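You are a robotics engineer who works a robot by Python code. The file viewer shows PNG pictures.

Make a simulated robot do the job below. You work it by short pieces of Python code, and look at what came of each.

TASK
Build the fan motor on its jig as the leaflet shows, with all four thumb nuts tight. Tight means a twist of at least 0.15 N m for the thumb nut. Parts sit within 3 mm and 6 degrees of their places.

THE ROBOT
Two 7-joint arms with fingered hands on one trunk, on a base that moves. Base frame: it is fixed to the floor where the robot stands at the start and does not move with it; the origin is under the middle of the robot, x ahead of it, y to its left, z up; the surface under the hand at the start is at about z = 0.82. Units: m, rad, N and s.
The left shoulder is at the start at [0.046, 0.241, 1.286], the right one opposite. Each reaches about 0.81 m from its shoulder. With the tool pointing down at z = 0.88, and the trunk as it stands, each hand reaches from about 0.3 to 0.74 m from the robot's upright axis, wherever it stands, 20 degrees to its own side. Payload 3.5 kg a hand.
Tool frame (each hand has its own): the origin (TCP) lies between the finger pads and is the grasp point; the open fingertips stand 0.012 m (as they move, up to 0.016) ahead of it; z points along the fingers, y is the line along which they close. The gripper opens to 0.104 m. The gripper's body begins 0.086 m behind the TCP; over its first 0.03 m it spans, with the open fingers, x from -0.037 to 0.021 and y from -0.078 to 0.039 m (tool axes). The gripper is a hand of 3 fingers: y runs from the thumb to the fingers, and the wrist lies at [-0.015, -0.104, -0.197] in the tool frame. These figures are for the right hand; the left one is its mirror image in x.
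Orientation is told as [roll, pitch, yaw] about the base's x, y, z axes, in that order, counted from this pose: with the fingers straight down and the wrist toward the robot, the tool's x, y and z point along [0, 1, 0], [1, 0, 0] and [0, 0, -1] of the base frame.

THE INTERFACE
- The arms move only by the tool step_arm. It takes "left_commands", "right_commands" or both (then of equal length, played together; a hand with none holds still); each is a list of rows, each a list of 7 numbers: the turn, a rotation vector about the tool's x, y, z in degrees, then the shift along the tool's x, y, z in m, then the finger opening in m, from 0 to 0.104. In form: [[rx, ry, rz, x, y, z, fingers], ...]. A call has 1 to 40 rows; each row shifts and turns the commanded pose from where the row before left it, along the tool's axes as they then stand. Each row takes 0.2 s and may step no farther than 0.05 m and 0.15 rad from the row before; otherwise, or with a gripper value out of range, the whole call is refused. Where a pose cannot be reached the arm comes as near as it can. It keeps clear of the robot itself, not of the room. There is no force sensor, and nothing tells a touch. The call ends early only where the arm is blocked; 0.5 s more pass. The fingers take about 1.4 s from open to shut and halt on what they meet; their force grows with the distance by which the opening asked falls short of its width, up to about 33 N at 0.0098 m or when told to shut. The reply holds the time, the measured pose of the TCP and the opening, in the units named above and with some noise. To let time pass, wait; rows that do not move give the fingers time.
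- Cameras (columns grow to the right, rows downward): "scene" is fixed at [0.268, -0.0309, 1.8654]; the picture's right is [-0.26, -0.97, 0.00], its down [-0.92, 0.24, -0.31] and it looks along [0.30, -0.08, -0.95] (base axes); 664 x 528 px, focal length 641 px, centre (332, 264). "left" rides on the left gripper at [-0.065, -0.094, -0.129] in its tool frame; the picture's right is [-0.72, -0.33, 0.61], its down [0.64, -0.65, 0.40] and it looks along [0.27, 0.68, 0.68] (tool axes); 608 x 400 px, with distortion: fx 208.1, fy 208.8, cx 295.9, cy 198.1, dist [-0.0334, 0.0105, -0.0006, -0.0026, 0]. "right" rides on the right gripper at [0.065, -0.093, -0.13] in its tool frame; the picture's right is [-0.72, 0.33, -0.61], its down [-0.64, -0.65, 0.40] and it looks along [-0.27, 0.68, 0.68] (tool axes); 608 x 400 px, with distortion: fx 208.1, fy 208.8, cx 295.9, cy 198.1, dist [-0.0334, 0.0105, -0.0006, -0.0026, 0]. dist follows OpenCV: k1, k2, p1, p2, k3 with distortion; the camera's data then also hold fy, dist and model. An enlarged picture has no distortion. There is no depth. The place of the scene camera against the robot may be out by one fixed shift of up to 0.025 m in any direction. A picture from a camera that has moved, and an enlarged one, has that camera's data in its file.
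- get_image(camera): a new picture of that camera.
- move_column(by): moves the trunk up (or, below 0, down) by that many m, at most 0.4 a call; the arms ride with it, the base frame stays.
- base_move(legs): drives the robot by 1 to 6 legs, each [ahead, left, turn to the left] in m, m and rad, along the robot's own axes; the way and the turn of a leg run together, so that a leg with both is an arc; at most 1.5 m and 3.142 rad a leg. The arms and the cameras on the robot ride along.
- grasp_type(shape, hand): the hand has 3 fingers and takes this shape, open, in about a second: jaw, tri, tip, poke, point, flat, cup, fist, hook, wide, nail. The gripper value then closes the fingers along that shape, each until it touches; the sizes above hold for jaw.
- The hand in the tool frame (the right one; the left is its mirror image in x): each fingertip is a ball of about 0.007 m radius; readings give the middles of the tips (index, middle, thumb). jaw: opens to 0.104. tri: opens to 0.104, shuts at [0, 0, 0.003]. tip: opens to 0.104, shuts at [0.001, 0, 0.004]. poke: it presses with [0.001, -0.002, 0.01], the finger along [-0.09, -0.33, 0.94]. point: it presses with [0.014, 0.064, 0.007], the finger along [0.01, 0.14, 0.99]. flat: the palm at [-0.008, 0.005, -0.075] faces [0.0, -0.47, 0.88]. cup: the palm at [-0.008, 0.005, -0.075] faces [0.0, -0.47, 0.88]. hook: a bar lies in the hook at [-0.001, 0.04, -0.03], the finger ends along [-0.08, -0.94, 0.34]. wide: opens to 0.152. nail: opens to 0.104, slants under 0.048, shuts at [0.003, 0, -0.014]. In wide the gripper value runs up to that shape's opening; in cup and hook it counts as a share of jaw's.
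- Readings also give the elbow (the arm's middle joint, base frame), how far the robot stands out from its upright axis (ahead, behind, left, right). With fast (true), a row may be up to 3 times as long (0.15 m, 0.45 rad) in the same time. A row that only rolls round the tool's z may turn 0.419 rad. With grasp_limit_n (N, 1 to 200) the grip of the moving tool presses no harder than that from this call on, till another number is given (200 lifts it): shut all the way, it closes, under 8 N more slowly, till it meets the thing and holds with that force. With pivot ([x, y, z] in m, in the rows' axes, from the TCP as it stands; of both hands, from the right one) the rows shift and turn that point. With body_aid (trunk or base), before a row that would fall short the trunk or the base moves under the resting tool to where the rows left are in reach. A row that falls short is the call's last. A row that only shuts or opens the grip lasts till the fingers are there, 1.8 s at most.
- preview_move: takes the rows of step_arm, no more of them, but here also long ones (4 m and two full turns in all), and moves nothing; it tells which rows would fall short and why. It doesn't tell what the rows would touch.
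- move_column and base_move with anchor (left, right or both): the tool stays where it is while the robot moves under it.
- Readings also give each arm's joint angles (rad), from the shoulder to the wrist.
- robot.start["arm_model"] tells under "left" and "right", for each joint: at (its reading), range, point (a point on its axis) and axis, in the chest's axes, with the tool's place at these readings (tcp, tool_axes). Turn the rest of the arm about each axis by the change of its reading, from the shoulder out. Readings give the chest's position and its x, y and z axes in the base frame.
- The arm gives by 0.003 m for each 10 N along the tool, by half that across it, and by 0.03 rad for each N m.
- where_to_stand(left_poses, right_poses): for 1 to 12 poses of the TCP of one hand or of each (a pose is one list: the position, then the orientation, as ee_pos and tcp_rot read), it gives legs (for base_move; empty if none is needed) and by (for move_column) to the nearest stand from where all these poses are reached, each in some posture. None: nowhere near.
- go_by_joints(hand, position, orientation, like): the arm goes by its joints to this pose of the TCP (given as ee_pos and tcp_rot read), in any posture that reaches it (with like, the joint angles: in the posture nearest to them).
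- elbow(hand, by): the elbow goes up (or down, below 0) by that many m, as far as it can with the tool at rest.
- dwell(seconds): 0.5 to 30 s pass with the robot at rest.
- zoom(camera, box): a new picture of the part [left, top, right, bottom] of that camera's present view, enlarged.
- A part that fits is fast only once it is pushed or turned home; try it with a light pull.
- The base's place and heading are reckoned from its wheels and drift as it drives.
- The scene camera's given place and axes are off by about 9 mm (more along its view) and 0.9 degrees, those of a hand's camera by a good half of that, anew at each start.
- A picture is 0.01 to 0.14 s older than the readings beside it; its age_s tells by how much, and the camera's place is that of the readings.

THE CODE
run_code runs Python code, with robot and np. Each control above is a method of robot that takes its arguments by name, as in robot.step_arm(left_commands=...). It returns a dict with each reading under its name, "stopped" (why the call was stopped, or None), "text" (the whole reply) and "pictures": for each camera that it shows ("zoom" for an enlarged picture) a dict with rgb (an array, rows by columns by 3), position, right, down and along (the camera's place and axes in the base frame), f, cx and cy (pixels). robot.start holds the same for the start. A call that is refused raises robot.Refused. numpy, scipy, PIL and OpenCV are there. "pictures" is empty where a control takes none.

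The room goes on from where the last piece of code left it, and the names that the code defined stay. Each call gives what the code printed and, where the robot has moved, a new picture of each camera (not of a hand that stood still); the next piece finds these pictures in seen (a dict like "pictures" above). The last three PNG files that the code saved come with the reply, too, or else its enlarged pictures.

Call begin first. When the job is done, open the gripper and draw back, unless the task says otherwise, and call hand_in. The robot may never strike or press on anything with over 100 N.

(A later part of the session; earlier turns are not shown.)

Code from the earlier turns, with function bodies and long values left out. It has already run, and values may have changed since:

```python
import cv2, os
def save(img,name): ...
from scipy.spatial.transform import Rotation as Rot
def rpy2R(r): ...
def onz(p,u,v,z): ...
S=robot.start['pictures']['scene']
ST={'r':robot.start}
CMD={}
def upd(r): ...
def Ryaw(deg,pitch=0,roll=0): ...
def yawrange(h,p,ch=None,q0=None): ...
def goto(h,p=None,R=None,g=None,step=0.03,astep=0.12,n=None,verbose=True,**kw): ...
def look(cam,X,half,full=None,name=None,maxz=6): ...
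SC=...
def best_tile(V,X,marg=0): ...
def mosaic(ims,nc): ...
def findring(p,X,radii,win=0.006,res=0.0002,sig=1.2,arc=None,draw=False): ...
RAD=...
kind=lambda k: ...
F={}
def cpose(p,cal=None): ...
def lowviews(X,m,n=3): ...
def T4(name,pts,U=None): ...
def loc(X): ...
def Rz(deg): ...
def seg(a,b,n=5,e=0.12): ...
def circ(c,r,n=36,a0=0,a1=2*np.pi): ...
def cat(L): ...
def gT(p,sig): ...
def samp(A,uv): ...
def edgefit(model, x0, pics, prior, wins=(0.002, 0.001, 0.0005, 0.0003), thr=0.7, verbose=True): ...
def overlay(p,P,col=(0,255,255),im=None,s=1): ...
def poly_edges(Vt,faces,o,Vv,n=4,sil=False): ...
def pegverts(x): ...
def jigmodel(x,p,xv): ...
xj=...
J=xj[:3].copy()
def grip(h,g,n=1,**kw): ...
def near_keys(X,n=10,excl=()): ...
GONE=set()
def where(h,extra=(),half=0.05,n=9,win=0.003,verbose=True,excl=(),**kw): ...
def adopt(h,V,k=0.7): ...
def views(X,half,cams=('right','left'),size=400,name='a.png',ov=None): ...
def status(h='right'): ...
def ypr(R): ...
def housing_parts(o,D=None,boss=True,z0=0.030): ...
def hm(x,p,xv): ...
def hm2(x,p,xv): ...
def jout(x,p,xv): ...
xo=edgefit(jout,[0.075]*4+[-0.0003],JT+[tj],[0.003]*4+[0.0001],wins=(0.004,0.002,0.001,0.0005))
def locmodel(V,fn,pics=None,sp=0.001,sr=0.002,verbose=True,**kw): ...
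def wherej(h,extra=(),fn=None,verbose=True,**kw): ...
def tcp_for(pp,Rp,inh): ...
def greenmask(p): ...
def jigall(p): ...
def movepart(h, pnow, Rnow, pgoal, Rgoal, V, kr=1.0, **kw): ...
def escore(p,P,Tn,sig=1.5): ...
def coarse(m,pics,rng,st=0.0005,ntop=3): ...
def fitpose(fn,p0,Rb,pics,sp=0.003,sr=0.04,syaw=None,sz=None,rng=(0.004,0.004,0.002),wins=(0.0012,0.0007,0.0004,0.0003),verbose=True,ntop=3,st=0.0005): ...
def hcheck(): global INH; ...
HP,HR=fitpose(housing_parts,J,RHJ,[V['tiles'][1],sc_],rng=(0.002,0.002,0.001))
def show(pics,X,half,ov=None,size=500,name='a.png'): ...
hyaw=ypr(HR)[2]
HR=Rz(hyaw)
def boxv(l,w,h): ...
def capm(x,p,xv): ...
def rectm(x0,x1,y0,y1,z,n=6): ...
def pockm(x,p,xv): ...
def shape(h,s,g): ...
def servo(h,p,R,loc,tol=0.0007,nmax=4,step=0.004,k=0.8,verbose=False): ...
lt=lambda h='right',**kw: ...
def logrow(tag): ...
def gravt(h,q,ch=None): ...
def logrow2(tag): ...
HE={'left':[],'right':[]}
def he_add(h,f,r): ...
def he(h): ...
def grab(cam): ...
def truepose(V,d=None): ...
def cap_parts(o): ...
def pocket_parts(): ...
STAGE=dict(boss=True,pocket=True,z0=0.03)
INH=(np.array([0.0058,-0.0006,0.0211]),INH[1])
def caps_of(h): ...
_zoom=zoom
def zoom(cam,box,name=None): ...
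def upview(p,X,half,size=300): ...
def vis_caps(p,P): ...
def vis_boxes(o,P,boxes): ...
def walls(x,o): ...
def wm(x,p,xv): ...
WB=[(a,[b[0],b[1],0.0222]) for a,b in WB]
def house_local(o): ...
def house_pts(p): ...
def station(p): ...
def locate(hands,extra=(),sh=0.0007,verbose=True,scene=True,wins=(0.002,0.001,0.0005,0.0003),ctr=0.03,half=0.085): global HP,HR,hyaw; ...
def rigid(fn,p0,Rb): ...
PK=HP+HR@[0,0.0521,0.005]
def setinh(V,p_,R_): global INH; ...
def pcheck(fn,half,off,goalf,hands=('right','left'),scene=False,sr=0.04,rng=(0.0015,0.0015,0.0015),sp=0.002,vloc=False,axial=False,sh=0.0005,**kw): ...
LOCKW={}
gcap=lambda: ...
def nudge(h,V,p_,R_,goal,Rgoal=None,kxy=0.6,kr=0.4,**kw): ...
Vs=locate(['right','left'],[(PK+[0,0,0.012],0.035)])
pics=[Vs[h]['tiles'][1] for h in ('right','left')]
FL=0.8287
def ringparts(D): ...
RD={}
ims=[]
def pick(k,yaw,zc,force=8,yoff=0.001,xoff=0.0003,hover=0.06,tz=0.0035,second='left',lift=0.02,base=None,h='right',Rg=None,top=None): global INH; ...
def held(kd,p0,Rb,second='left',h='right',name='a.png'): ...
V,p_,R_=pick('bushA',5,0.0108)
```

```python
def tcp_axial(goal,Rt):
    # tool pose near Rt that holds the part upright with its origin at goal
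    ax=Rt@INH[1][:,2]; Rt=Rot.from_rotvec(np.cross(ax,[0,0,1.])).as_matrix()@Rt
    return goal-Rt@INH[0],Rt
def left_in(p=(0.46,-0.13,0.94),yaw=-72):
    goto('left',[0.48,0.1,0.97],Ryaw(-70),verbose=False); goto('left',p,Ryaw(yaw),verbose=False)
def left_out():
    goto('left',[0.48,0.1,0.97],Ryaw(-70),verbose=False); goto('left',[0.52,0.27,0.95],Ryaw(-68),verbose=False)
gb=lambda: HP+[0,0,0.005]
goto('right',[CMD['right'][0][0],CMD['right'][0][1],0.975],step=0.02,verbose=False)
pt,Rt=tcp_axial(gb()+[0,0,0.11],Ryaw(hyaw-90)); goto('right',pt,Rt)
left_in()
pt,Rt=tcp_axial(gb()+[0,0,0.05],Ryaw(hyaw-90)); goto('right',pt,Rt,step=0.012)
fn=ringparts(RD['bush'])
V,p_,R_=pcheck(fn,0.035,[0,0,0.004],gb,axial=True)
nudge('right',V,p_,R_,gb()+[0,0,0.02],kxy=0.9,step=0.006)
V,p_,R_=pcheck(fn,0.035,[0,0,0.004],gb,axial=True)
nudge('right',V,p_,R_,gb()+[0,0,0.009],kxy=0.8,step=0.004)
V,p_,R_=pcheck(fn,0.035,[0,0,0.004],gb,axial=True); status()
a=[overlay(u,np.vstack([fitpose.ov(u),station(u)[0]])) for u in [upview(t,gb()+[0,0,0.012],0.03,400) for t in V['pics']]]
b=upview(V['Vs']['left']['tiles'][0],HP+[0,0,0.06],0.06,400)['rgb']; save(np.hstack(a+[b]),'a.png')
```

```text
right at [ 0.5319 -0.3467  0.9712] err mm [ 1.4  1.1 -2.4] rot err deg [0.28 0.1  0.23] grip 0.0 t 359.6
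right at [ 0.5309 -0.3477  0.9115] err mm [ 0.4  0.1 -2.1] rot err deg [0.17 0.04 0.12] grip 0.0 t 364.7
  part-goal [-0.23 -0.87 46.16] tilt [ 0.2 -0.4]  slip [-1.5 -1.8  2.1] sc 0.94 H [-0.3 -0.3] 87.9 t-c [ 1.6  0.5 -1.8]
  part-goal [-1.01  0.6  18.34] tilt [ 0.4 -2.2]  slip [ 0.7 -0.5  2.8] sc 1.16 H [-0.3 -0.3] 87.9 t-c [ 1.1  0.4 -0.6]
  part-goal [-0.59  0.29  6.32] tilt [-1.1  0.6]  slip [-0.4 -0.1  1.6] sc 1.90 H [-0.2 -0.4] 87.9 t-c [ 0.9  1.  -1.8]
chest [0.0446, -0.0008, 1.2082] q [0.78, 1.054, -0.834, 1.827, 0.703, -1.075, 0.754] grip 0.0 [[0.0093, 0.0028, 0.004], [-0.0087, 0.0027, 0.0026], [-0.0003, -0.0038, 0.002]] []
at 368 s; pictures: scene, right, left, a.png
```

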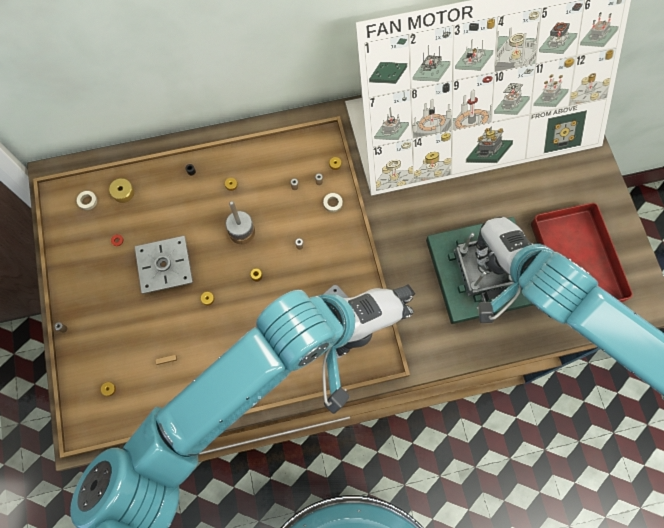

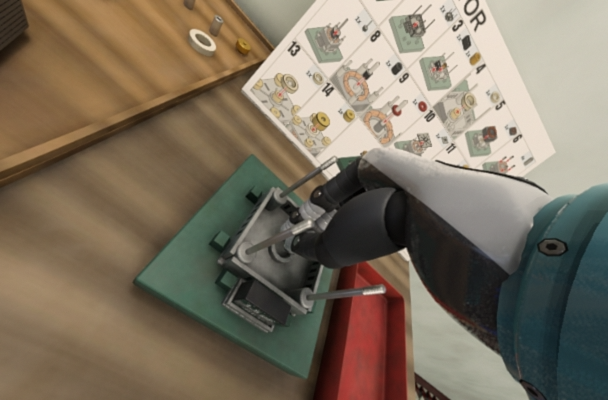

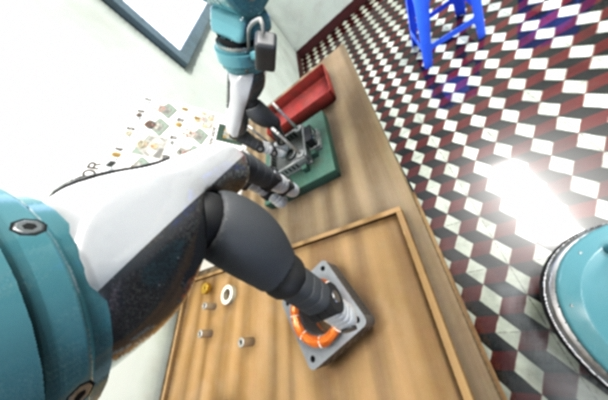

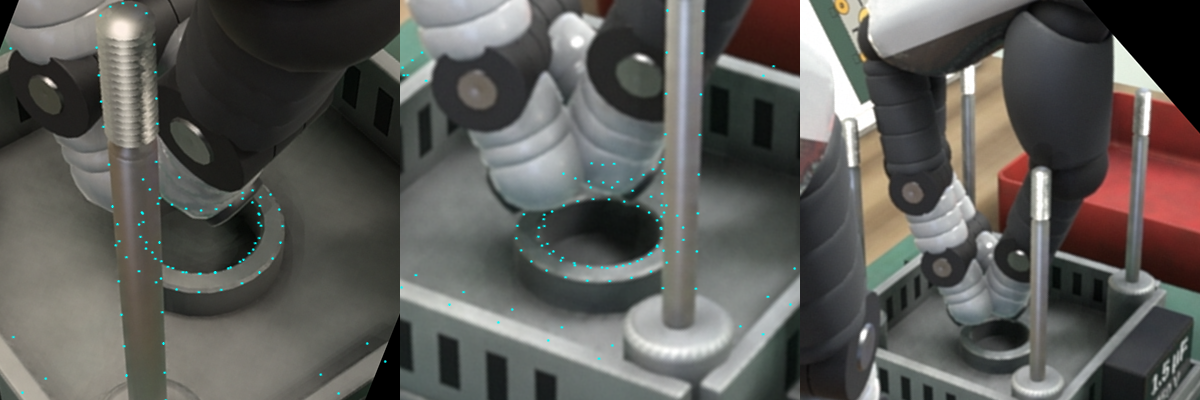

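```python
goto('right',[CMD['right'][0][0],CMD['right'][0][1],0.975],step=0.012,verbose=False)
left_out()
goto('right',[0.45,-0.42,0.98],Ryaw(20),verbose=False)
zoom('scene',[220,200,460,391],'a.png');
```

```text
at 376 s; pictures: scene, right, left, a.png
```

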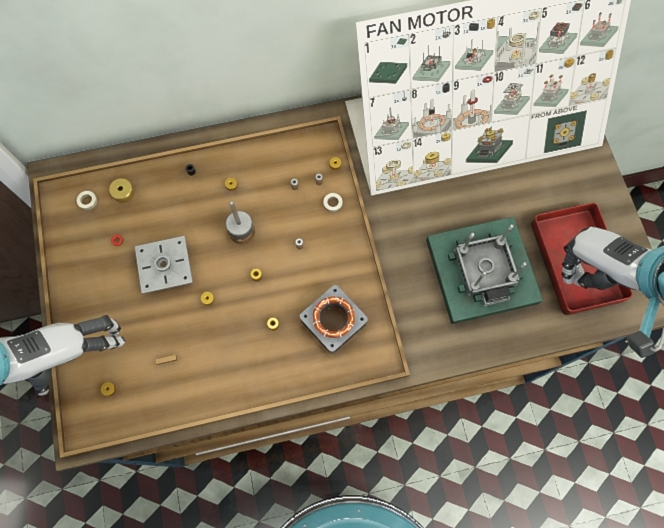

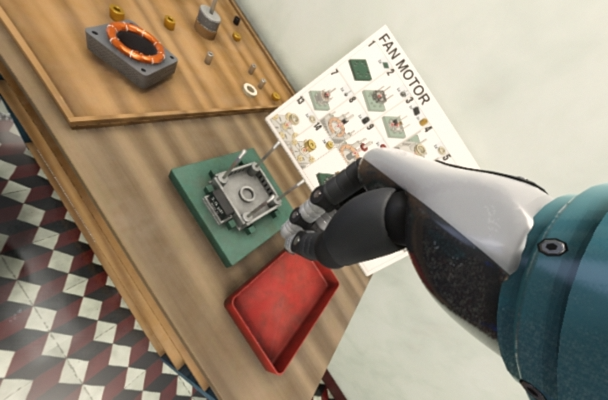

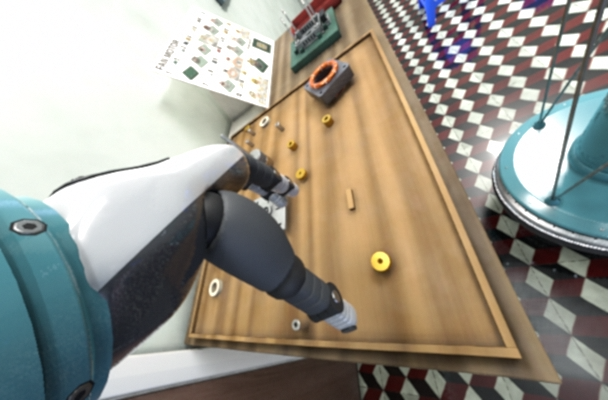

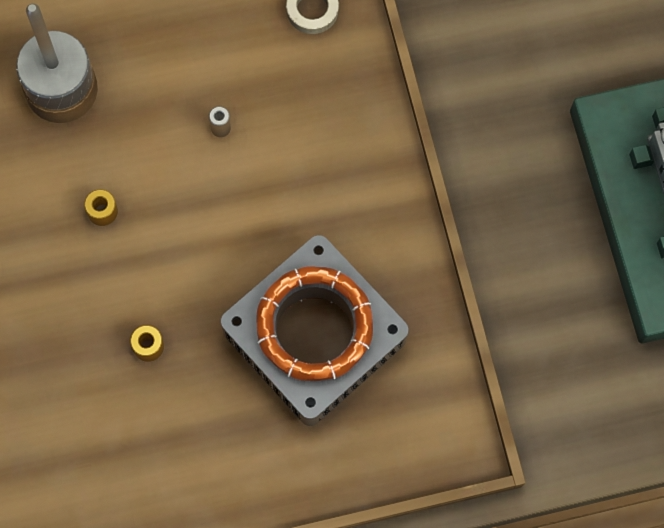

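```python
def refind(k,win=0.012):
    kd=kind(k); t=look('scene',F[k],0.04); Y,s=findring(t,F[k],RAD[kd],win); print(k,'moved',((Y-F[k])*1000).round(1),round(s,2)); F[k]=Y; GONE.discard(k)
refind('bushA')
grip('right',0.03,3)
goto('right',[0.5,-0.1,0.97],Ryaw(5),verbose=False)
V,p_,R_=pick('bushA',5,0.0100,lift=0.004)
def watch(kd,n=1,tag=''):
    pc,Rc=CMD['right'][0],CMD['right'][1]; p0=pc+Rc@INH[0]; c=p0+[0,0,RD[kd][0]/2]
    V=where('right',[c],half=0.035,verbose=False); W=where('left',[c],half=0.035,verbose=False); pics=[V['tiles'][0],W['tiles'][0]]; pc,Rc=V['true']
    p_,R_=fitpose(ringparts(RD[kd]),pc+Rc@INH[0],Rc@INH[1],pics,sr=0.06,syaw=1e-4,rng=(0.002,0.002,0.002),verbose=False); setinh(V,p_,R_)
    print(tag,'t',ST['r']['clock'],'in hand',(INH[0]*1000).round(1),'tilt',np.degrees(R_[:2,2]).round(1),'z',round((p_[2]-FL)*1000,1),'sc %.2f'%fitpose.s,ST['r']['right_grip_width'],ST['r']['right_fingertips'])
    return upview(pics[1],c,0.025,250)['rgb']
ims=[]
for i in range(3):
    upd(robot.dwell(seconds=3)); ims.append(watch('bush',tag='dwell'))
for i in range(3):
    goto('right',CMD['right'][0]+[0,0,0.003*(-1)**i],verbose=False); ims.append(watch('bush',tag='move'))
save(mosaic(ims,6),'b.png')
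```

```text
bushA moved [-5.   4.5  0. ] 4.76
  servo err [ 0.2 -0.1  1.2] rot 0.19
  servo err [ 0.2 -0.1  0.2] rot 0.18
  servo err [ 0.4  0.4 -0.1] rot 0.18
grip 0.0102 [[0.0088, 0.0117, 0.0041], [-0.0093, 0.0099, 0.0043], [0.0013, -0.014, 0.0031]]
score 2.49 [(43, 47), (42, 52)]
held [-0.9  0.4 -0.4] tilt [ 0.8 -1.9] in hand [ 1.6 -0.  12.8] grip 0.0111
dwell t 393.4 in hand [ 1.1  0.  12.7] tilt [ 1.4 -1.8] z 3.6 sc 2.46 0.0109 [[0.0095, 0.011, 0.0037], [-0.0079, 0.0103, 0.0034], [-0.0006, -0.014, 0.0028]]
dwell t 397.4 in hand [ 0.6  0.2 13.6] tilt [ 1. -1.] z 2.7 sc 2.29 0.0086 [[0.0093, 0.0113, 0.004], [-0.0092, 0.0098, 0.0038], [-0.0006, -0.014, 0.0028]]
dwell t 401.4 in hand [ 0.8  0.1 13.4] tilt [0.5 0.1] z 2.9 sc 2.30 0.0086 [[0.0093, 0.0113, 0.004], [-0.0092, 0.0098, 0.0038], [-0.0006, -0.014, 0.0028]]
move t 403.1 in hand [ 0.5  0.1 13.2] tilt [1.8 0.9] z 6.4 sc 2.53 0.0095 [[0.0093, 0.0113, 0.004], [-0.0097, 0.0094, 0.0036], [-0.0006, -0.014, 0.0028]]
move t 404.6 in hand [ 0.7 -0.2 12.9] tilt [1.9 0.7] z 3.5 sc 2.32 0.0093 [[0.0093, 0.0113, 0.004], [-0.0102, 0.009, 0.0038], [-0.0006, -0.014, 0.0028]]
move t 406.1 in hand [ 0.5 -0.2 13.2] tilt [0.7 0.3] z 6.2 sc 2.45 0.0092 [[0.0093, 0.0113, 0.004], [-0.0102, 0.009, 0.0038], [-0.0006, -0.014, 0.0028]]
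at 406 s; pictures: scene, right, a.png, b.png
```

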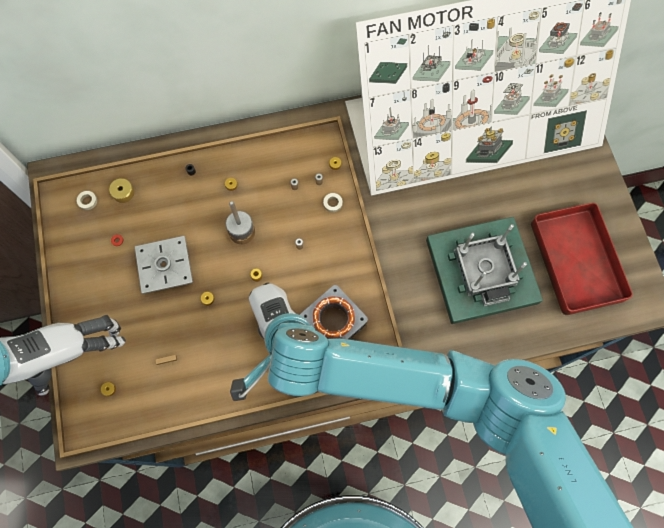

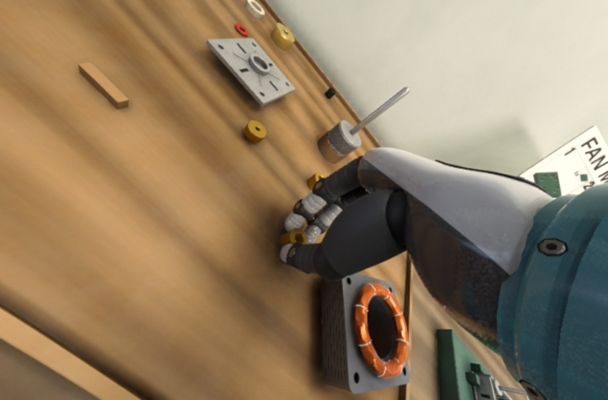

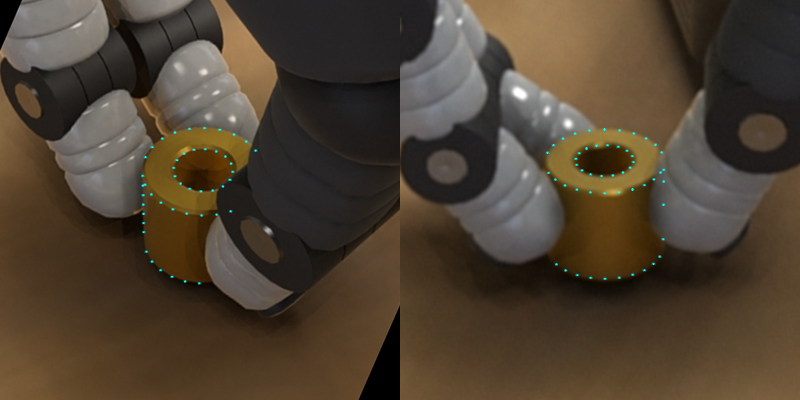

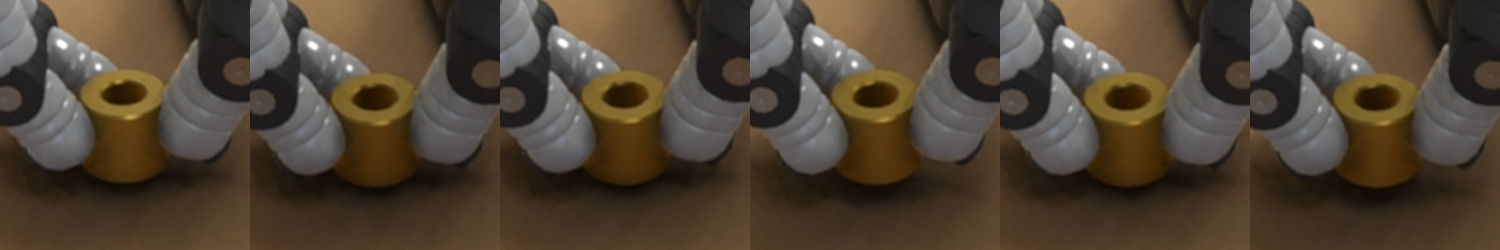

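```python
ims=[]
for d,stp in [((0,0,0.001),0.02),((0,0.02,0),0.02),((0,-0.02,0),0.02),((0.02,0,0),0.02),((-0.02,0,0),0.02),((0,0,0.02),0.02),((0,0,-0.02),0.02)]:
    goto('right',CMD['right'][0]+d,step=stp,verbose=False); ims.append(watch('bush',tag=str(d)))
    if ST['r']['right_grip_width']<0.004: break
save(mosaic(ims,4),'b.png')
print(ST['r']['text'][-900:])
```

```text
(0, 0, 0.001) t 407.5 in hand [ 0.3  0.1 13.4] tilt [0.5 0.8] z 6.9 sc 2.47 0.01 [[0.0093, 0.0113, 0.004], [-0.0082, 0.0097, 0.0035], [-0.0008, -0.014, 0.0029]]
(0, 0.02, 0) t 409.4 in hand [ 0.3  0.3 13.6] tilt [-0.2  0.2] z 8.5 sc 2.52 0.0085 [[0.0093, 0.0113, 0.004], [-0.0095, 0.0105, 0.003], [0.0, -0.0138, 0.0034]]
(0, -0.02, 0) t 411.0 in hand [ 0.8 -0.1 13.1] tilt [-0.7  0.2] z 8.9 sc 2.42 0.0085 [[0.0093, 0.0113, 0.004], [-0.0095, 0.0105, 0.003], [0.0, -0.0138, 0.0034]]
(0.02, 0, 0) t 412.6 in hand [ 0.7  0.1 13.4] tilt [-0.1 -0.2] z 8.9 sc 2.43 0.0084 [[0.0093, 0.0113, 0.004], [-0.0094, 0.0092, 0.003], [0.0, -0.0138, 0.0034]]
(-0.02, 0, 0) t 414.3 in hand [ 0.6  0.1 13.3] tilt [-0.5  0.2] z 9.2 sc 2.49 0.0084 [[0.0093, 0.0113, 0.004], [-0.0094, 0.0092, 0.003], [0.0, -0.0138, 0.0034]]
(0, 0, 0.02) t 416.0 in hand [ 0.5  0.  13.4] tilt [0.  0.5] z 28.9 sc 2.43 0.0084 [[0.0093, 0.0113, 0.004], [-0.0094, 0.0092, 0.003], [0.0, -0.0138, 0.0034]]
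(0, 0, -0.02) t 417.6 in hand [ 0.9 -0.1 13.3] tilt [ 1.  -0.8] z 8.5 sc 2.43 0.0089 [[0.0093, 0.0113, 0.004], [-0.0087, 0.0103, 0.0033], [0.0, -0.0138, 0.0034]]
k: 417.6
left_ee_pos: [0.5185, 0.2717, 0.9507]
left_tcp_rot: [0.001, 0.001, -1.187]
left_grip_width: 0.1037
left_shape: jaw
left_fingertips: [[-0.007, 0.0585, 0.003], [0.0115, 0.0594, 0.005], [-0.0004, -0.0591, 0.0019]]
left_joint angles: [0.916, 0.827, -0.564, 1.562, 1.492, -1.429, -0.759]
left_elbow: [0.2328, 0.4519, 1.0742]
right_ee_pos: [0.5295, 0.0039, 0.8504]
right_tcp_rot: [0.001, -0.005, 0.089]
right_grip_width: 0.0089
right_shape: tri
right_fingertips: [[0.0093, 0.0113, 0.004], [-0.0087, 0.0103, 0.0033], [0.0, -0.0138, 0.0034]]
right_joint angles: [1.007, 0.19, -1.213, 1.567, 0.307, -1.426, 1.107]
right_elbow: [0.3039, -0.2723, 1.0195]
trunk travel left (down, up): [-0.302, 0.453]
robot x, y, heading: [0.0022, 0.0024, -0.0]
stands out: [0.581, 0.24, 0.527, 0.337]
chest position: [0.045, -0.0006, 1.2079]
chest axes: [[0.9921, 0.0, -0.1256], [0.0, 1.0, 0.0], [0.1256, 0.0, 0.9921]]
at 418 s; pictures: scene, b.png
```

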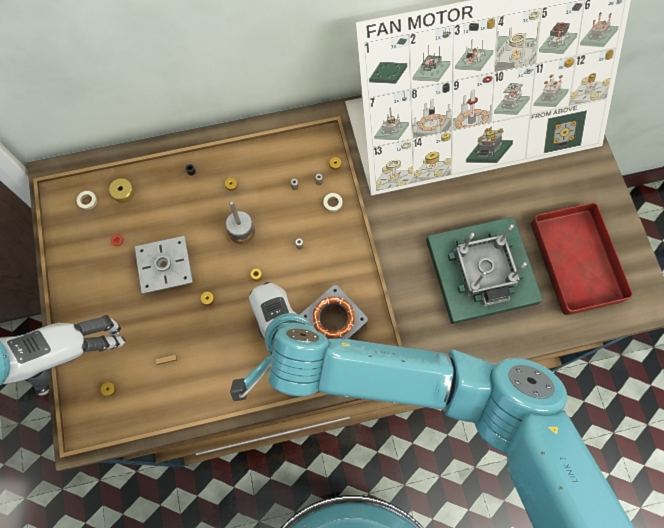

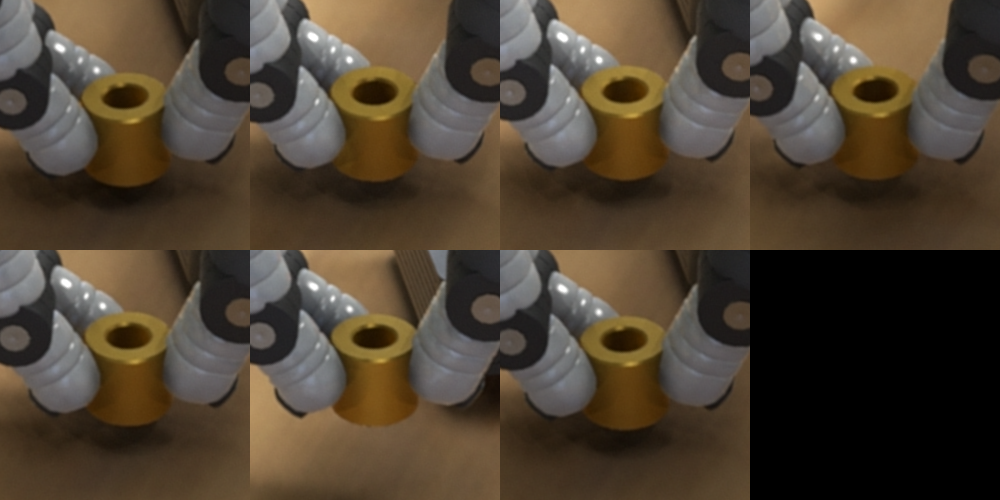

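```python
HOLD={}
_goto=goto
def goto(h,*a,**kw):
    r=_goto(h,*a,**kw)
    for k,w in HOLD.items():
        if r[k+'_grip_width']<w: raise Exception('part lost? width %.4f at %s'%(r[k+'_grip_width'],r[k+'_ee_pos']))
    if r['bad'] and HOLD: raise Exception('move fell short')
    return r
def carry(h,p,R=None,seglen=0.06,step=0.012,astep=0.08):
    p0,Ra,_=CMD[h]; p0=p0.copy(); p=np.array(p,float); R=Ra if R is None else R; rv=Rot.from_matrix(R@Ra.T).as_rotvec(); n=max(1,int(np.ceil(np.linalg.norm(p-p0)/seglen)))
    for i in range(1,n+1): r=goto(h,p0+(p-p0)*i/n,Rot.from_rotvec(rv*i/n).as_matrix()@Ra,step=step,astep=astep,verbose=False)
    return r
HOLD['right']=0.004
c=CMD['right'][0]
carry('right',[c[0],c[1],0.905],step=0.008,seglen=0.03); carry('right',[0.52,-0.22,0.92]); carry('right',[0.52,-0.25,0.975])
pt,Rt=tcp_axial(gb()+[0,0,0.11],Ryaw(hyaw-90)); carry('right',pt,Rt)
left_in()
pt,Rt=tcp_axial(gb()+[0,0,0.05],Ryaw(hyaw-90)); carry('right',pt,Rt,step=0.008)
V,p_,R_=pcheck(fn,0.035,[0,0,0.004],gb,axial=True)
nudge('right',V,p_,R_,gb()+[0,0,0.02],kxy=0.9,step=0.006)
V,p_,R_=pcheck(fn,0.035,[0,0,0.004],gb,axial=True)
nudge('right',V,p_,R_,gb()+[0,0,0.009],kxy=0.8,step=0.004)
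V,p_,R_=pcheck(fn,0.035,[0,0,0.004],gb,axial=True); status()
def show2(V,X,half=0.03,st=True,size=450):
    save(np.hstack([overlay(u,np.vstack([fitpose.ov(u)]+([station(u)[0]] if st else []))) for u in [upview(t,X,half,size) for t in V['pics']]]),'a.png')
show2(V,gb()+[0,0,0.012])
```

```text
part-goal [ 1.94 -0.12 48.77] tilt [-0.9  0.5]  slip [-0.2  0.  -0.2] sc 2.67 H [-0.3 -0.3] 87.9 t-c [ 1.8  0.1 -1.4]
  part-goal [-1.21  0.28 20.17] tilt [-0.4 -0.1]  slip [0.1 0.  0. ] sc 2.79 H [-0.2 -0.3] 87.9 t-c [ 0.4  0.3 -1.2]
  part-goal [ 0.77 -0.24  9.46] tilt [-0.1  0.2]  slip [-0.1 -0.1  0.1] sc 2.72 H [-0.2 -0.3] 88.0 t-c [ 1.5  0.1 -0.7]
chest [0.0459, -0.0, 1.2076] q [0.801, 1.082, -0.881, 1.824, 0.716, -1.025, 0.785] grip 0.01 [[0.0093, 0.0113, 0.004], [-0.009, 0.0091, 0.0042], [0.0002, -0.0143, 0.0025]] []
at 440 s; pictures: scene, right, left, a.png
```

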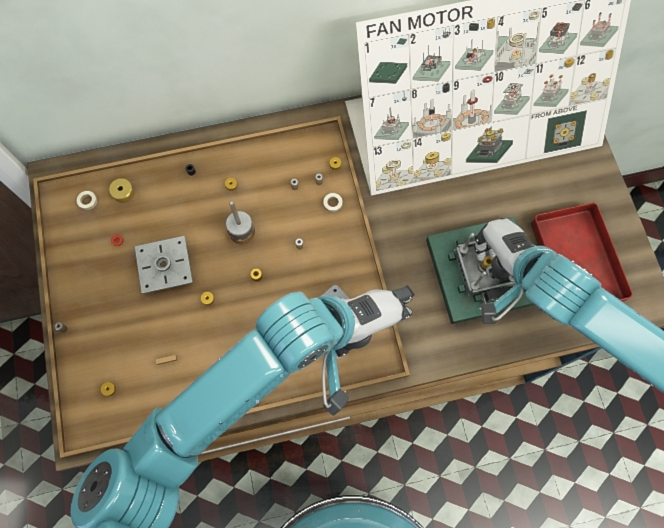

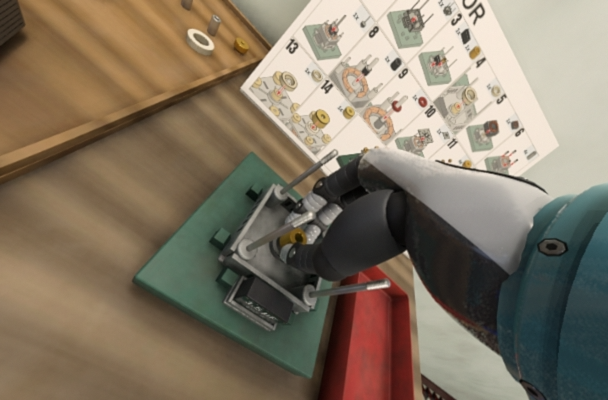

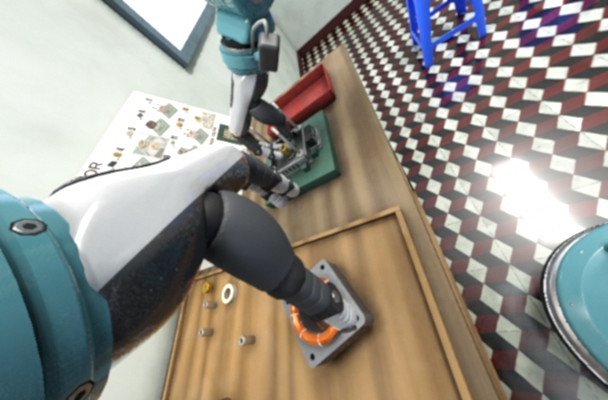

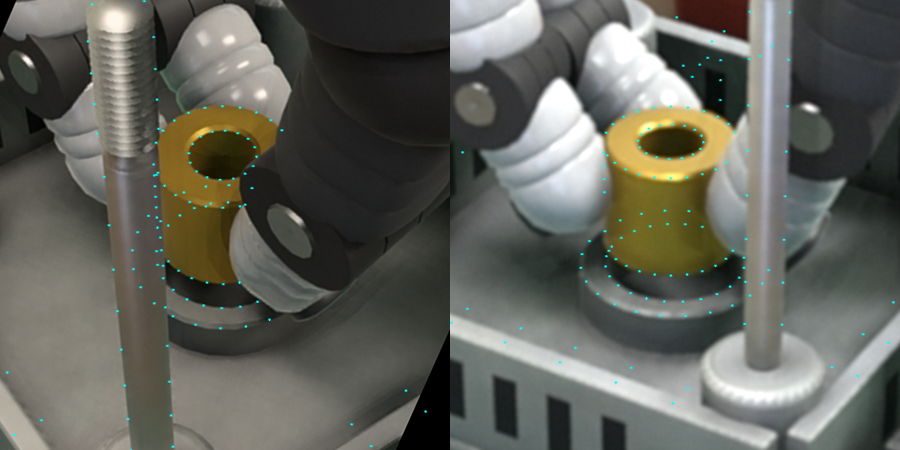

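```python
def align(chk,goalf,zh,state,tol=0.0004,nmax=6,h='right',Rgoal=None,kr=0.4):
    V,p_,R_=state
    for i in range(nmax):
        nudge(h,V,p_,R_,goalf()+[0,0,zh],Rgoal() if Rgoal else None,kxy=0.6,kr=kr,step=0.004); V,p_,R_=chk()
        if np.linalg.norm((p_-goalf())[:2])<tol and abs(p_[2]-goalf()[2]-zh)<0.0009: break
    return V,p_,R_
def descend(chk,goalf,zs,state,h='right',Rgoal=None,kxy=0.4,maxslip=0.0013,maxtilt=4,kr=0.0):
    V,p_,R_=state; i0=INH[0].copy()
    for z in zs:
        if p_[2]-goalf()[2]<z+0.0003: continue
        nudge(h,V,p_,R_,goalf()+[0,0,z],Rgoal() if Rgoal else None,kxy=kxy,kr=kr,step=0.002); V,p_,R_=chk()
        if (CMD[h][1]@(INH[0]-i0))[2]>maxslip or np.degrees(np.abs(R_[:2,2]).max())>maxtilt: print('CAUGHT'); return (V,p_,R_),False
    return (V,p_,R_),True
chk=lambda: pcheck(fn,0.035,[0,0,0.004],gb,axial=True,rng=(0.001,0.001,0.001))
st=align(chk,gb,0.0075,(V,p_,R_))
st,ok=descend(chk,gb,[0.006,0.0045,0.003],st)
show2(st[0],gb()+[0,0,0.012],st=False)
```

```text
part-goal [-0.59 -0.13  7.16] tilt [0.8 0.3]  slip [-0.1 -0.2 -0.1] sc 2.79 H [-0.2 -0.3] 87.9 t-c [ 0.9  0.1 -1.1]
  part-goal [-0.3  -0.11  7.17] tilt [0.3 0.4]  slip [0. 0. 0.] sc 2.84 H [-0.2 -0.3] 88.0 t-c [ 0.7  0.1 -1.4]
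  part-goal [-0.45 -0.18  6.02] tilt [0.6 0.5]  slip [ 0.1 -0.2 -0.1] sc 2.92 H [-0.2 -0.3] 88.0 t-c [ 0.6 -0.1 -1.5]
  part-goal [-0.11 -0.16  4.78] tilt [0.9 1.2]  slip [-0.5  0.   0.3] sc 2.67 H [ 0.3 -0.1] 88.0 t-c [ 1.3  0.6 -0.9]
  part-goal [-0.31 -0.7   3.92] tilt [1.5 1.9]  slip [-0.4 -0.3  0. ] sc 2.67 H [ 0.3 -0.1] 88.0 t-c [1.4 0.3 0. ]
at 445 s; pictures: scene, right, a.png
```

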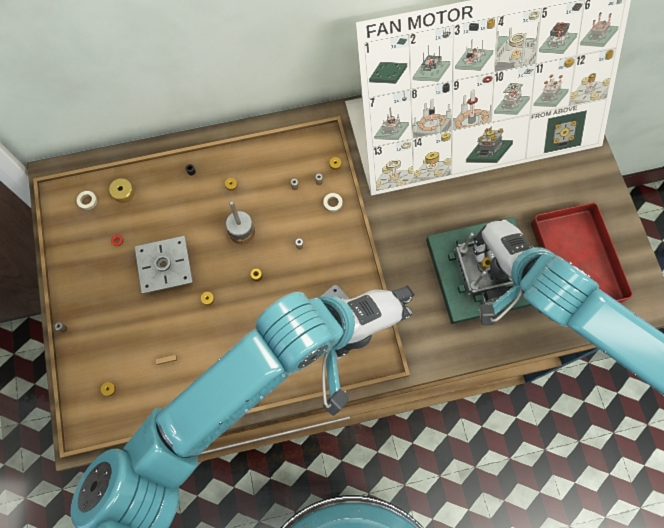

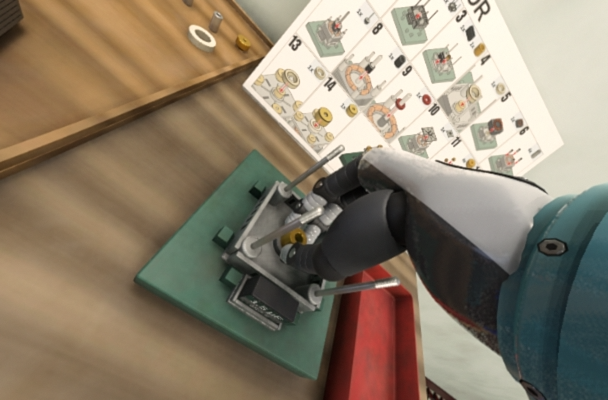

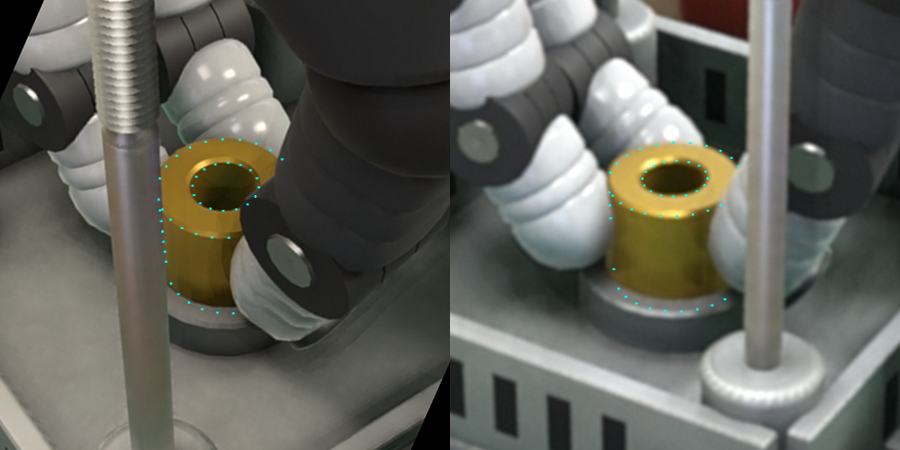

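```python
def release(h,g,up=0.02,step=0.005):
    HOLD.pop(h,None); grip(h,g,3); upd(robot.dwell(seconds=0.5))
    if up: goto(h,CMD[h][0]+[0,0,up],step=step,verbose=False)
def seated(fn,goalf,hh,hands=('right','left'),zr=0.003,scene=False,half=0.03,dz=0.0,axial=True,Rb=None,rxy=0.001):
    Vs=locate(list(hands),[(goalf()+[0,0,hh+dz],half)],verbose=False,**LOCKW); pics=[Vs[k]['tiles'][1] for k in list(hands)+(['scene'] if scene else [])]
    p_,R_=fitpose(fn,goalf()+[0,0,dz],np.eye(3) if Rb is None else Rb,pics,sr=0.04,syaw=1e-4 if axial else None,rng=(rxy,rxy,zr),verbose=False)
    print('seated',((p_-goalf())*1000).round(2),'tilt',np.degrees(R_[:2,2]).round(1),'sc %.2f'%fitpose.s,'H',((HP-J)[:2]*1000).round(1),round(hyaw,1))
    V=Vs[hands[0]]; V['pics']=pics; V['Vs']=Vs; return V,p_,R_
release('right',0.022,0.025)
STAGE['boxes'].append(([-0.009,-0.009,0],[0.009,0.009,0.0105]))
V,p_,R_=seated(fn,gb,0.008,dz=0.001)
show2(V,gb()+[0,0,0.012],st=False)
```

```text
seated [-0.08 -0.11 -0.12] tilt [-0.8  0.9] sc 2.88 H [ 0.2 -0.1] 87.9
at 449 s; pictures: scene, right, a.png
```

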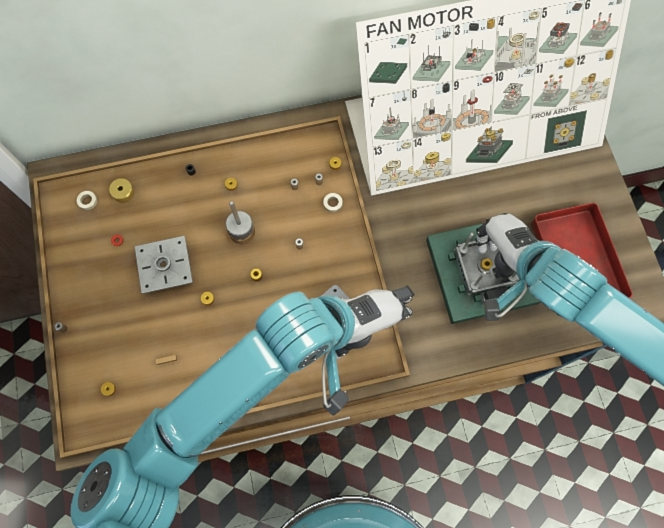

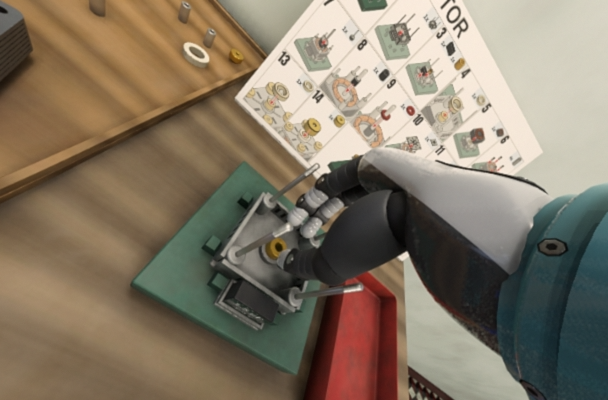

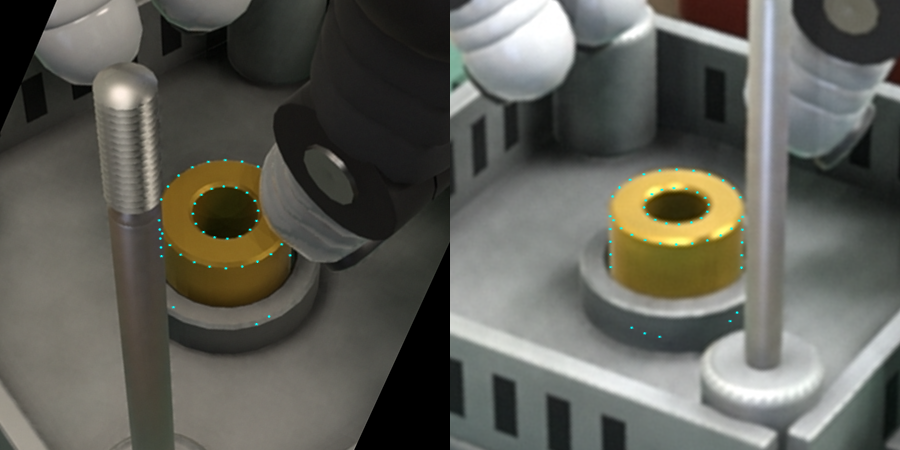

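```python
goto('right',[CMD['right'][0][0],CMD['right'][0][1],0.975],step=0.012,verbose=False)
left_out()
goto('right',[0.44,-0.30,0.98],Ryaw(30),verbose=False)
goto('left',[0.40,0.22,0.97],Ryaw(-100),verbose=True)
f=grab('left'); save(cv2.resize(f['rgb'],None,fx=2,fy=2),'a.png'); fl=f
print(onz(S,350,497,0.1),onz(S,350,497,0.2),onz(S,270,437,0.72),onz(S,270,437,0.76))
for x in (0.75,0.83):
    for y in (-0.13,0.08,0.26):
        r=robot.where_to_stand(right_poses=[[x,y,0.84,0,0,0.3]]); print(x,y,r['text'][:200])
```

```text
left at [0.3997 0.2204 0.971 ] err mm [-0.3  0.4  1. ] rot err deg [-0.34  0.06 -0.27] grip 0.1037 t 457.5
[ 0.2254 -0.0583  0.1   ] [ 0.2289 -0.0563  0.2   ] [0.3724 0.0583 0.72  ] [0.3693 0.0553 0.76  ]
0.75 -0.13 legs: [[0.075, 0.0, 0.0]]
by: -0.2
0.75 0.08 legs: [[0.15, 0.075, 0.0]]
by: -0.1
0.75 0.26 legs: [[0.15, 0.15, 0.0], [0.0, 0.0, 0.262]]
by: -0.1
0.83 -0.13 legs: [[0.075, 0.0, 0.0], [0.0, 0.0, 0.262]]
by: -0.2
0.83 0.08 legs: [[0.15, 0.075, 0.0], [0.0, 0.0, 0.262]]
by: -0.1
0.83 0.26 legs: [[0.15, 0.15, 0.0], [0.0, 0.0, 0.524]]
by: -0.1
at 458 s; pictures: scene, right, left, a.png
```

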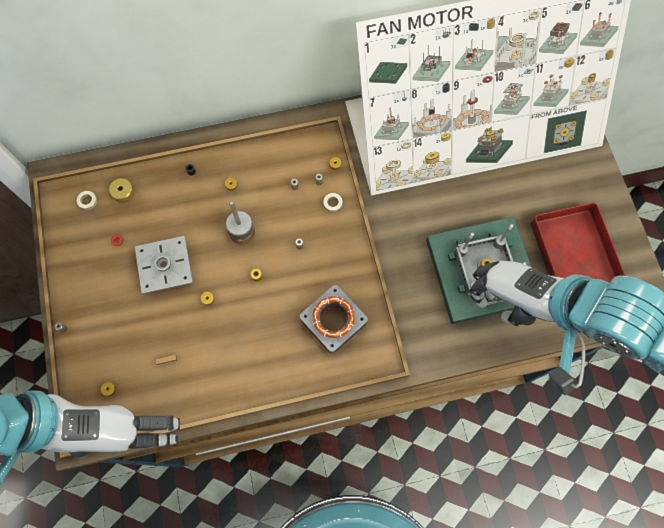

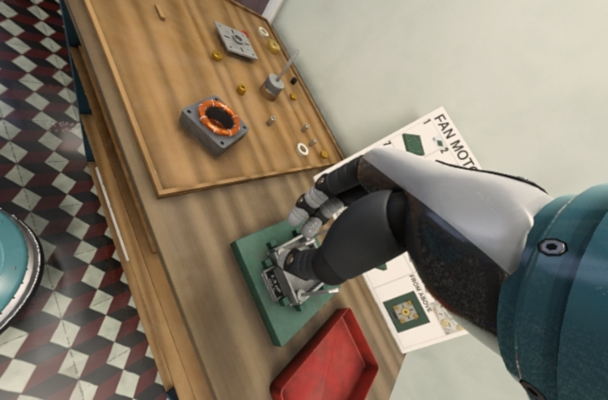

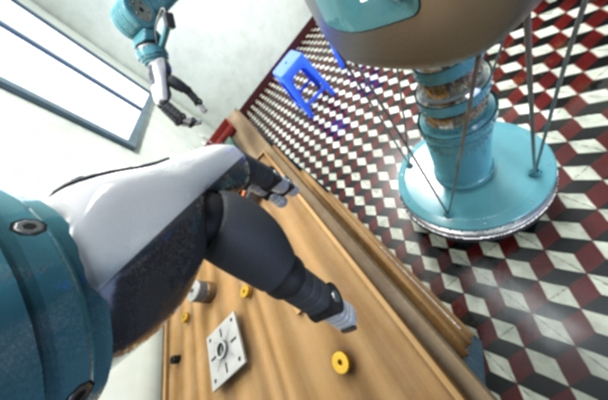

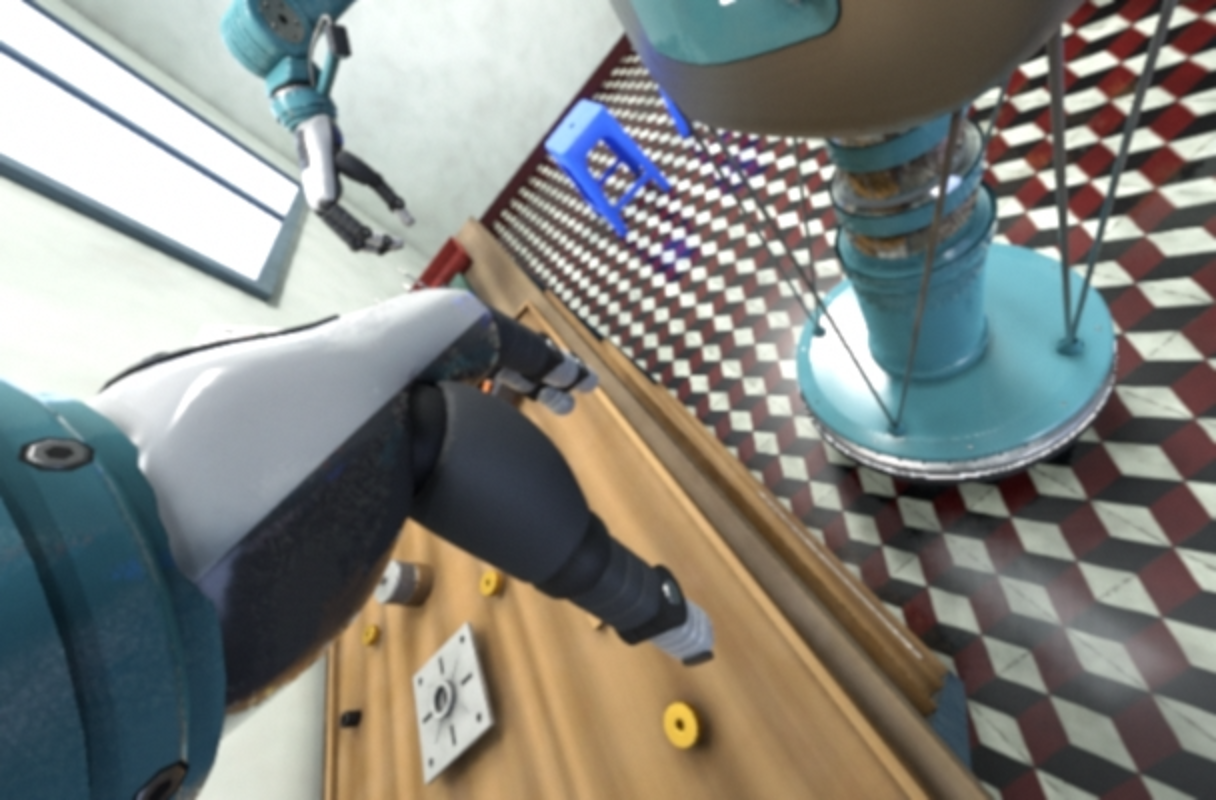

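```python
def chest_at(bx,by,dz):
    # dz: trunk offset from the start height
    k=-dz/0.08; a=0.0716+0.0548*k
    return np.array([0.022+0.021*k+bx,by,1.287+dz]),Rot.from_euler('y',a).as_matrix()
for bx,by,dz in [(0.09,0,-0.08),(0.09,0,-0.15),(0.09,0.25,-0.15),(0.09,0.38,-0.15)]:
    ch=chest_at(bx,by,dz); print(bx,by,dz)
    if by==0:
        print('  jig lo/hi',yawrange('right',[J[0],J[1],0.865],ch),yawrange('right',[J[0],J[1],0.94],ch),yawrange('right',[J[0],J[1],1.03],ch),'left cam',yawrange('left',[0.46,-0.13,0.94],ch),yawrange('left',[0.49,-0.13,0.98],ch))
    print('  ',{k:yawrange('right',[F[k][0],F[k][1],0.84],ch) for k in (['felt1','sp1','sp2','sp3','nut3','nut2','nut1','bushB','sleeve'] if by==0 else ['sleeve','hub','felt2','red','ph0','sp4','nut4','nut2'])})
```

```text
0.09 0 -0.08
  jig lo/hi [-130, 200] [-110, 200] [-130, 200] left cam [-170, -10] [-160, -20]
   {'felt1': [-70, 80], 'sp1': [-90, 110], 'sp2': [-40, 50], 'sp3': [-50, 50], 'nut3': [-40, 40], 'nut2': None, 'nut1': [-30, 110], 'bushB': [-70, 120], 'sleeve': None}
0.09 0 -0.15
  jig lo/hi [-110, 200] [-120, 200] [-130, 200] left cam [-170, -50] [-160, -60]
   {'felt1': [-90, 100], 'sp1': [-60, 130], 'sp2': [-60, 70], 'sp3': [-70, 70], 'nut3': [-60, 60], 'nut2': [-10, 40], 'nut1': [-40, 130], 'bushB': [-40, 140], 'sleeve': None}
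0.09 0.25 -0.15
   {'sleeve': [-30, 20], 'hub': [0, 20], 'felt2': None, 'red': [-50, 80], 'ph0': [-80, 100], 'sp4': [-50, 130], 'nut4': [-20, 200], 'nut2': [-70, 50]}
0.09 0.38 -0.15
   {'sleeve': [-40, 10], 'hub': [-40, 30], 'felt2': [-30, 30], 'red': [-80, 80], 'ph0': [-110, 100], 'sp4': [-50, 170], 'nut4': [-40, 200], 'nut2': [-70, 30]}
at 458 s; pictures: none, as the robot has not moved
```

```python
TW=[np.eye(3),np.zeros(3)]
def meas(h,r=None):
    r=r or ST['r']; return TW[0]@np.array(r[h+'_ee_pos'],float)+TW[1],TW[0]@rpy2R(r[h+'_tcp_rot'])
def chest(r=None):
    r=r or ST['r']; return TW[0]@np.array(r['chest position'],float)+TW[1],TW[0]@np.array(r['chest axes'],float).T
def toW(p):
    if p['cam']!='scene':
        p['position']=TW[0]@np.array(p['position'],float)+TW[1]
        for k in ('right','down','along'): p[k]=TW[0]@np.array(p[k],float)
    return p
def grab(cam):
    r=robot.get_image(camera=cam); p=r['pictures'][cam]; p['cam']=cam; return toW(p)
def zoom(cam,box,name=None):
    z=toW(_zoom(cam,box,name)); z['caps']=caps_of('right')+caps_of('left'); return z
HEF={h:he(h) for h in HE}; print({h:(len(HE[h]),HEF[h][0]) for h in HE})
def he(h): return HEF[h]
def basepose():
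    x,y,t=ST['r']['robot x, y, heading']; return TW[0]@Rz(np.degrees(t)),TW[0]@np.array([x,y,0.])+TW[1]
def drive(x,y):
    Ra,ta=basepose(); d=Ra.T@(np.array([x,y,0])-ta); th=-np.arctan2(Ra[1,0],Ra[0,0])
    r=upd(robot.base_move(legs=[[float(d[0]),float(d[1]),0.0]])); Rb,tb=basepose(); dR=Rb@Ra.T
    for h in CMD: CMD[h][0]=dR@(CMD[h][0]-ta)+tb; CMD[h][1]=dR@CMD[h][1]
    print('base',tb[:2],'heading %.2f'%np.degrees(np.arctan2(Rb[1,0],Rb[0,0])),r['stopped'],[l for l in r['text'].split('\n') if 'bump' in l or 'short' in l])
    for h in CMD: print('  ',h,'read-cmd',((meas(h)[0]-CMD[h][0])*1000).round(1))
    if r['stopped']: raise Exception('base stopped')
def shiftW(dxy,dth=0.0,about=None):
    dR=Rz(dth); c=np.zeros(3) if about is None else about; t=c-dR@c+[dxy[0],dxy[1],0]
    TW[0]=dR@TW[0]; TW[1]=dR@TW[1]+t
    for h in CMD: CMD[h][0]=dR@CMD[h][0]+t; CMD[h][1]=dR@CMD[h][1]
def reloc_jig(h='right',rng=0.015):
    upd(robot.dwell(seconds=0.5)); t=look(h,J+[0,0,0.03],0.09)
    Pj,Tj=cat([jigmodel(xj,t,xj),jout(xo,t,xo)]); ok=vis_caps(t,Pj)&vis_boxes(HR.T@(cpose(t)[0]-HP),(Pj-HP)@HR,STAGE['boxes']); Ph,Th=house_pts(t)
    P=np.vstack([Pj[ok],Ph@HR.T+HP]); Tn=np.vstack([Tj[ok],Th@HR.T])
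    g=coarse(lambda x,p,xv:(P,Tn),[t],(rng,rng,0),0.0005,1)[0]; shiftW(-g); print('coarse',-g*1000)
    for i in range(2):
        t=look(h,J+[0,0,0.03],0.09); P,Tn=station(t); tc=CMD[h][0]
        def m(x,p,xv): dR=Rz(np.degrees(x[3])); return (P-tc-x[:3])@dR+tc,Tn@dR
        x=edgefit(m,np.zeros(4),[t],[0.003,0.003,0.0007,0.01],thr=0.5,verbose=False); shiftW(x[:2],np.degrees(x[3]),tc); print('  fine',(x[:3]*1000).round(1),'%.2f deg'%np.degrees(x[3]),edgefit.q)
goto('left',[0.44,0.27,0.97],Ryaw(-68),verbose=False); goto('right',[0.40,-0.36,0.98],Ryaw(15))
drive(0.09,0.0)
reloc_jig()
STAGE['boss']=False
Vs=locate(['right']); V=where('right'); W=where('left')
t=Vs['right']['tiles'][0]; save(overlay(t,station(t)[0]),'a.png')
```

```text
{'left': (21, array([-0.0609, -0.0883, -0.1319])), 'right': (72, array([ 0.0683, -0.0964, -0.1299]))}
right at [ 0.3996 -0.36    0.9807] err mm [-0.4  0.   0.7] rot err deg [ 0.39 -0.13  0.18] grip 0.0215 t 460.0
base [ 0.086  -0.0026] heading 0.23 None []
   left read-cmd [3.6 2.1 0.2]
   right read-cmd [2.4 1.6 0.2]
coarse [ 1.5 -0.  -0. ]
  fine [-0.7  0.2  0.6] -0.02 deg [(280, 339)]
  fine [ 0.1 -0.   0.6] 0.00 deg [(273, 332)]
  housing [ 0.35 -0.2 ] 87.96 [(234, 287), (299, 360)]  right true-cmd [0.6 2.2 0.1]
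loc 9 [-0.03 -0.03  0.  ] [-0.4  0.3  1. ] res [0.01 0.04 0.04 0.04 0.04 0.08 0.06 0.42 0.04]
right true [ 0.4863 -0.3606  0.9806] true-cmd mm [0.2 2.6 0.6] deg [ 0.17 -0.17  0.17]
loc 5 [-0.1 -0.   0. ] [-1.2 -1.4  0.4] res [0.06 0.03 0.12 0.07 0.05]
left true [0.5259 0.2684 0.9704] true-cmd mm [2.1 1.5 0.4] deg [-0.2  -0.06 -0.06]
at 463 s; pictures: scene, right, left, a.png
```

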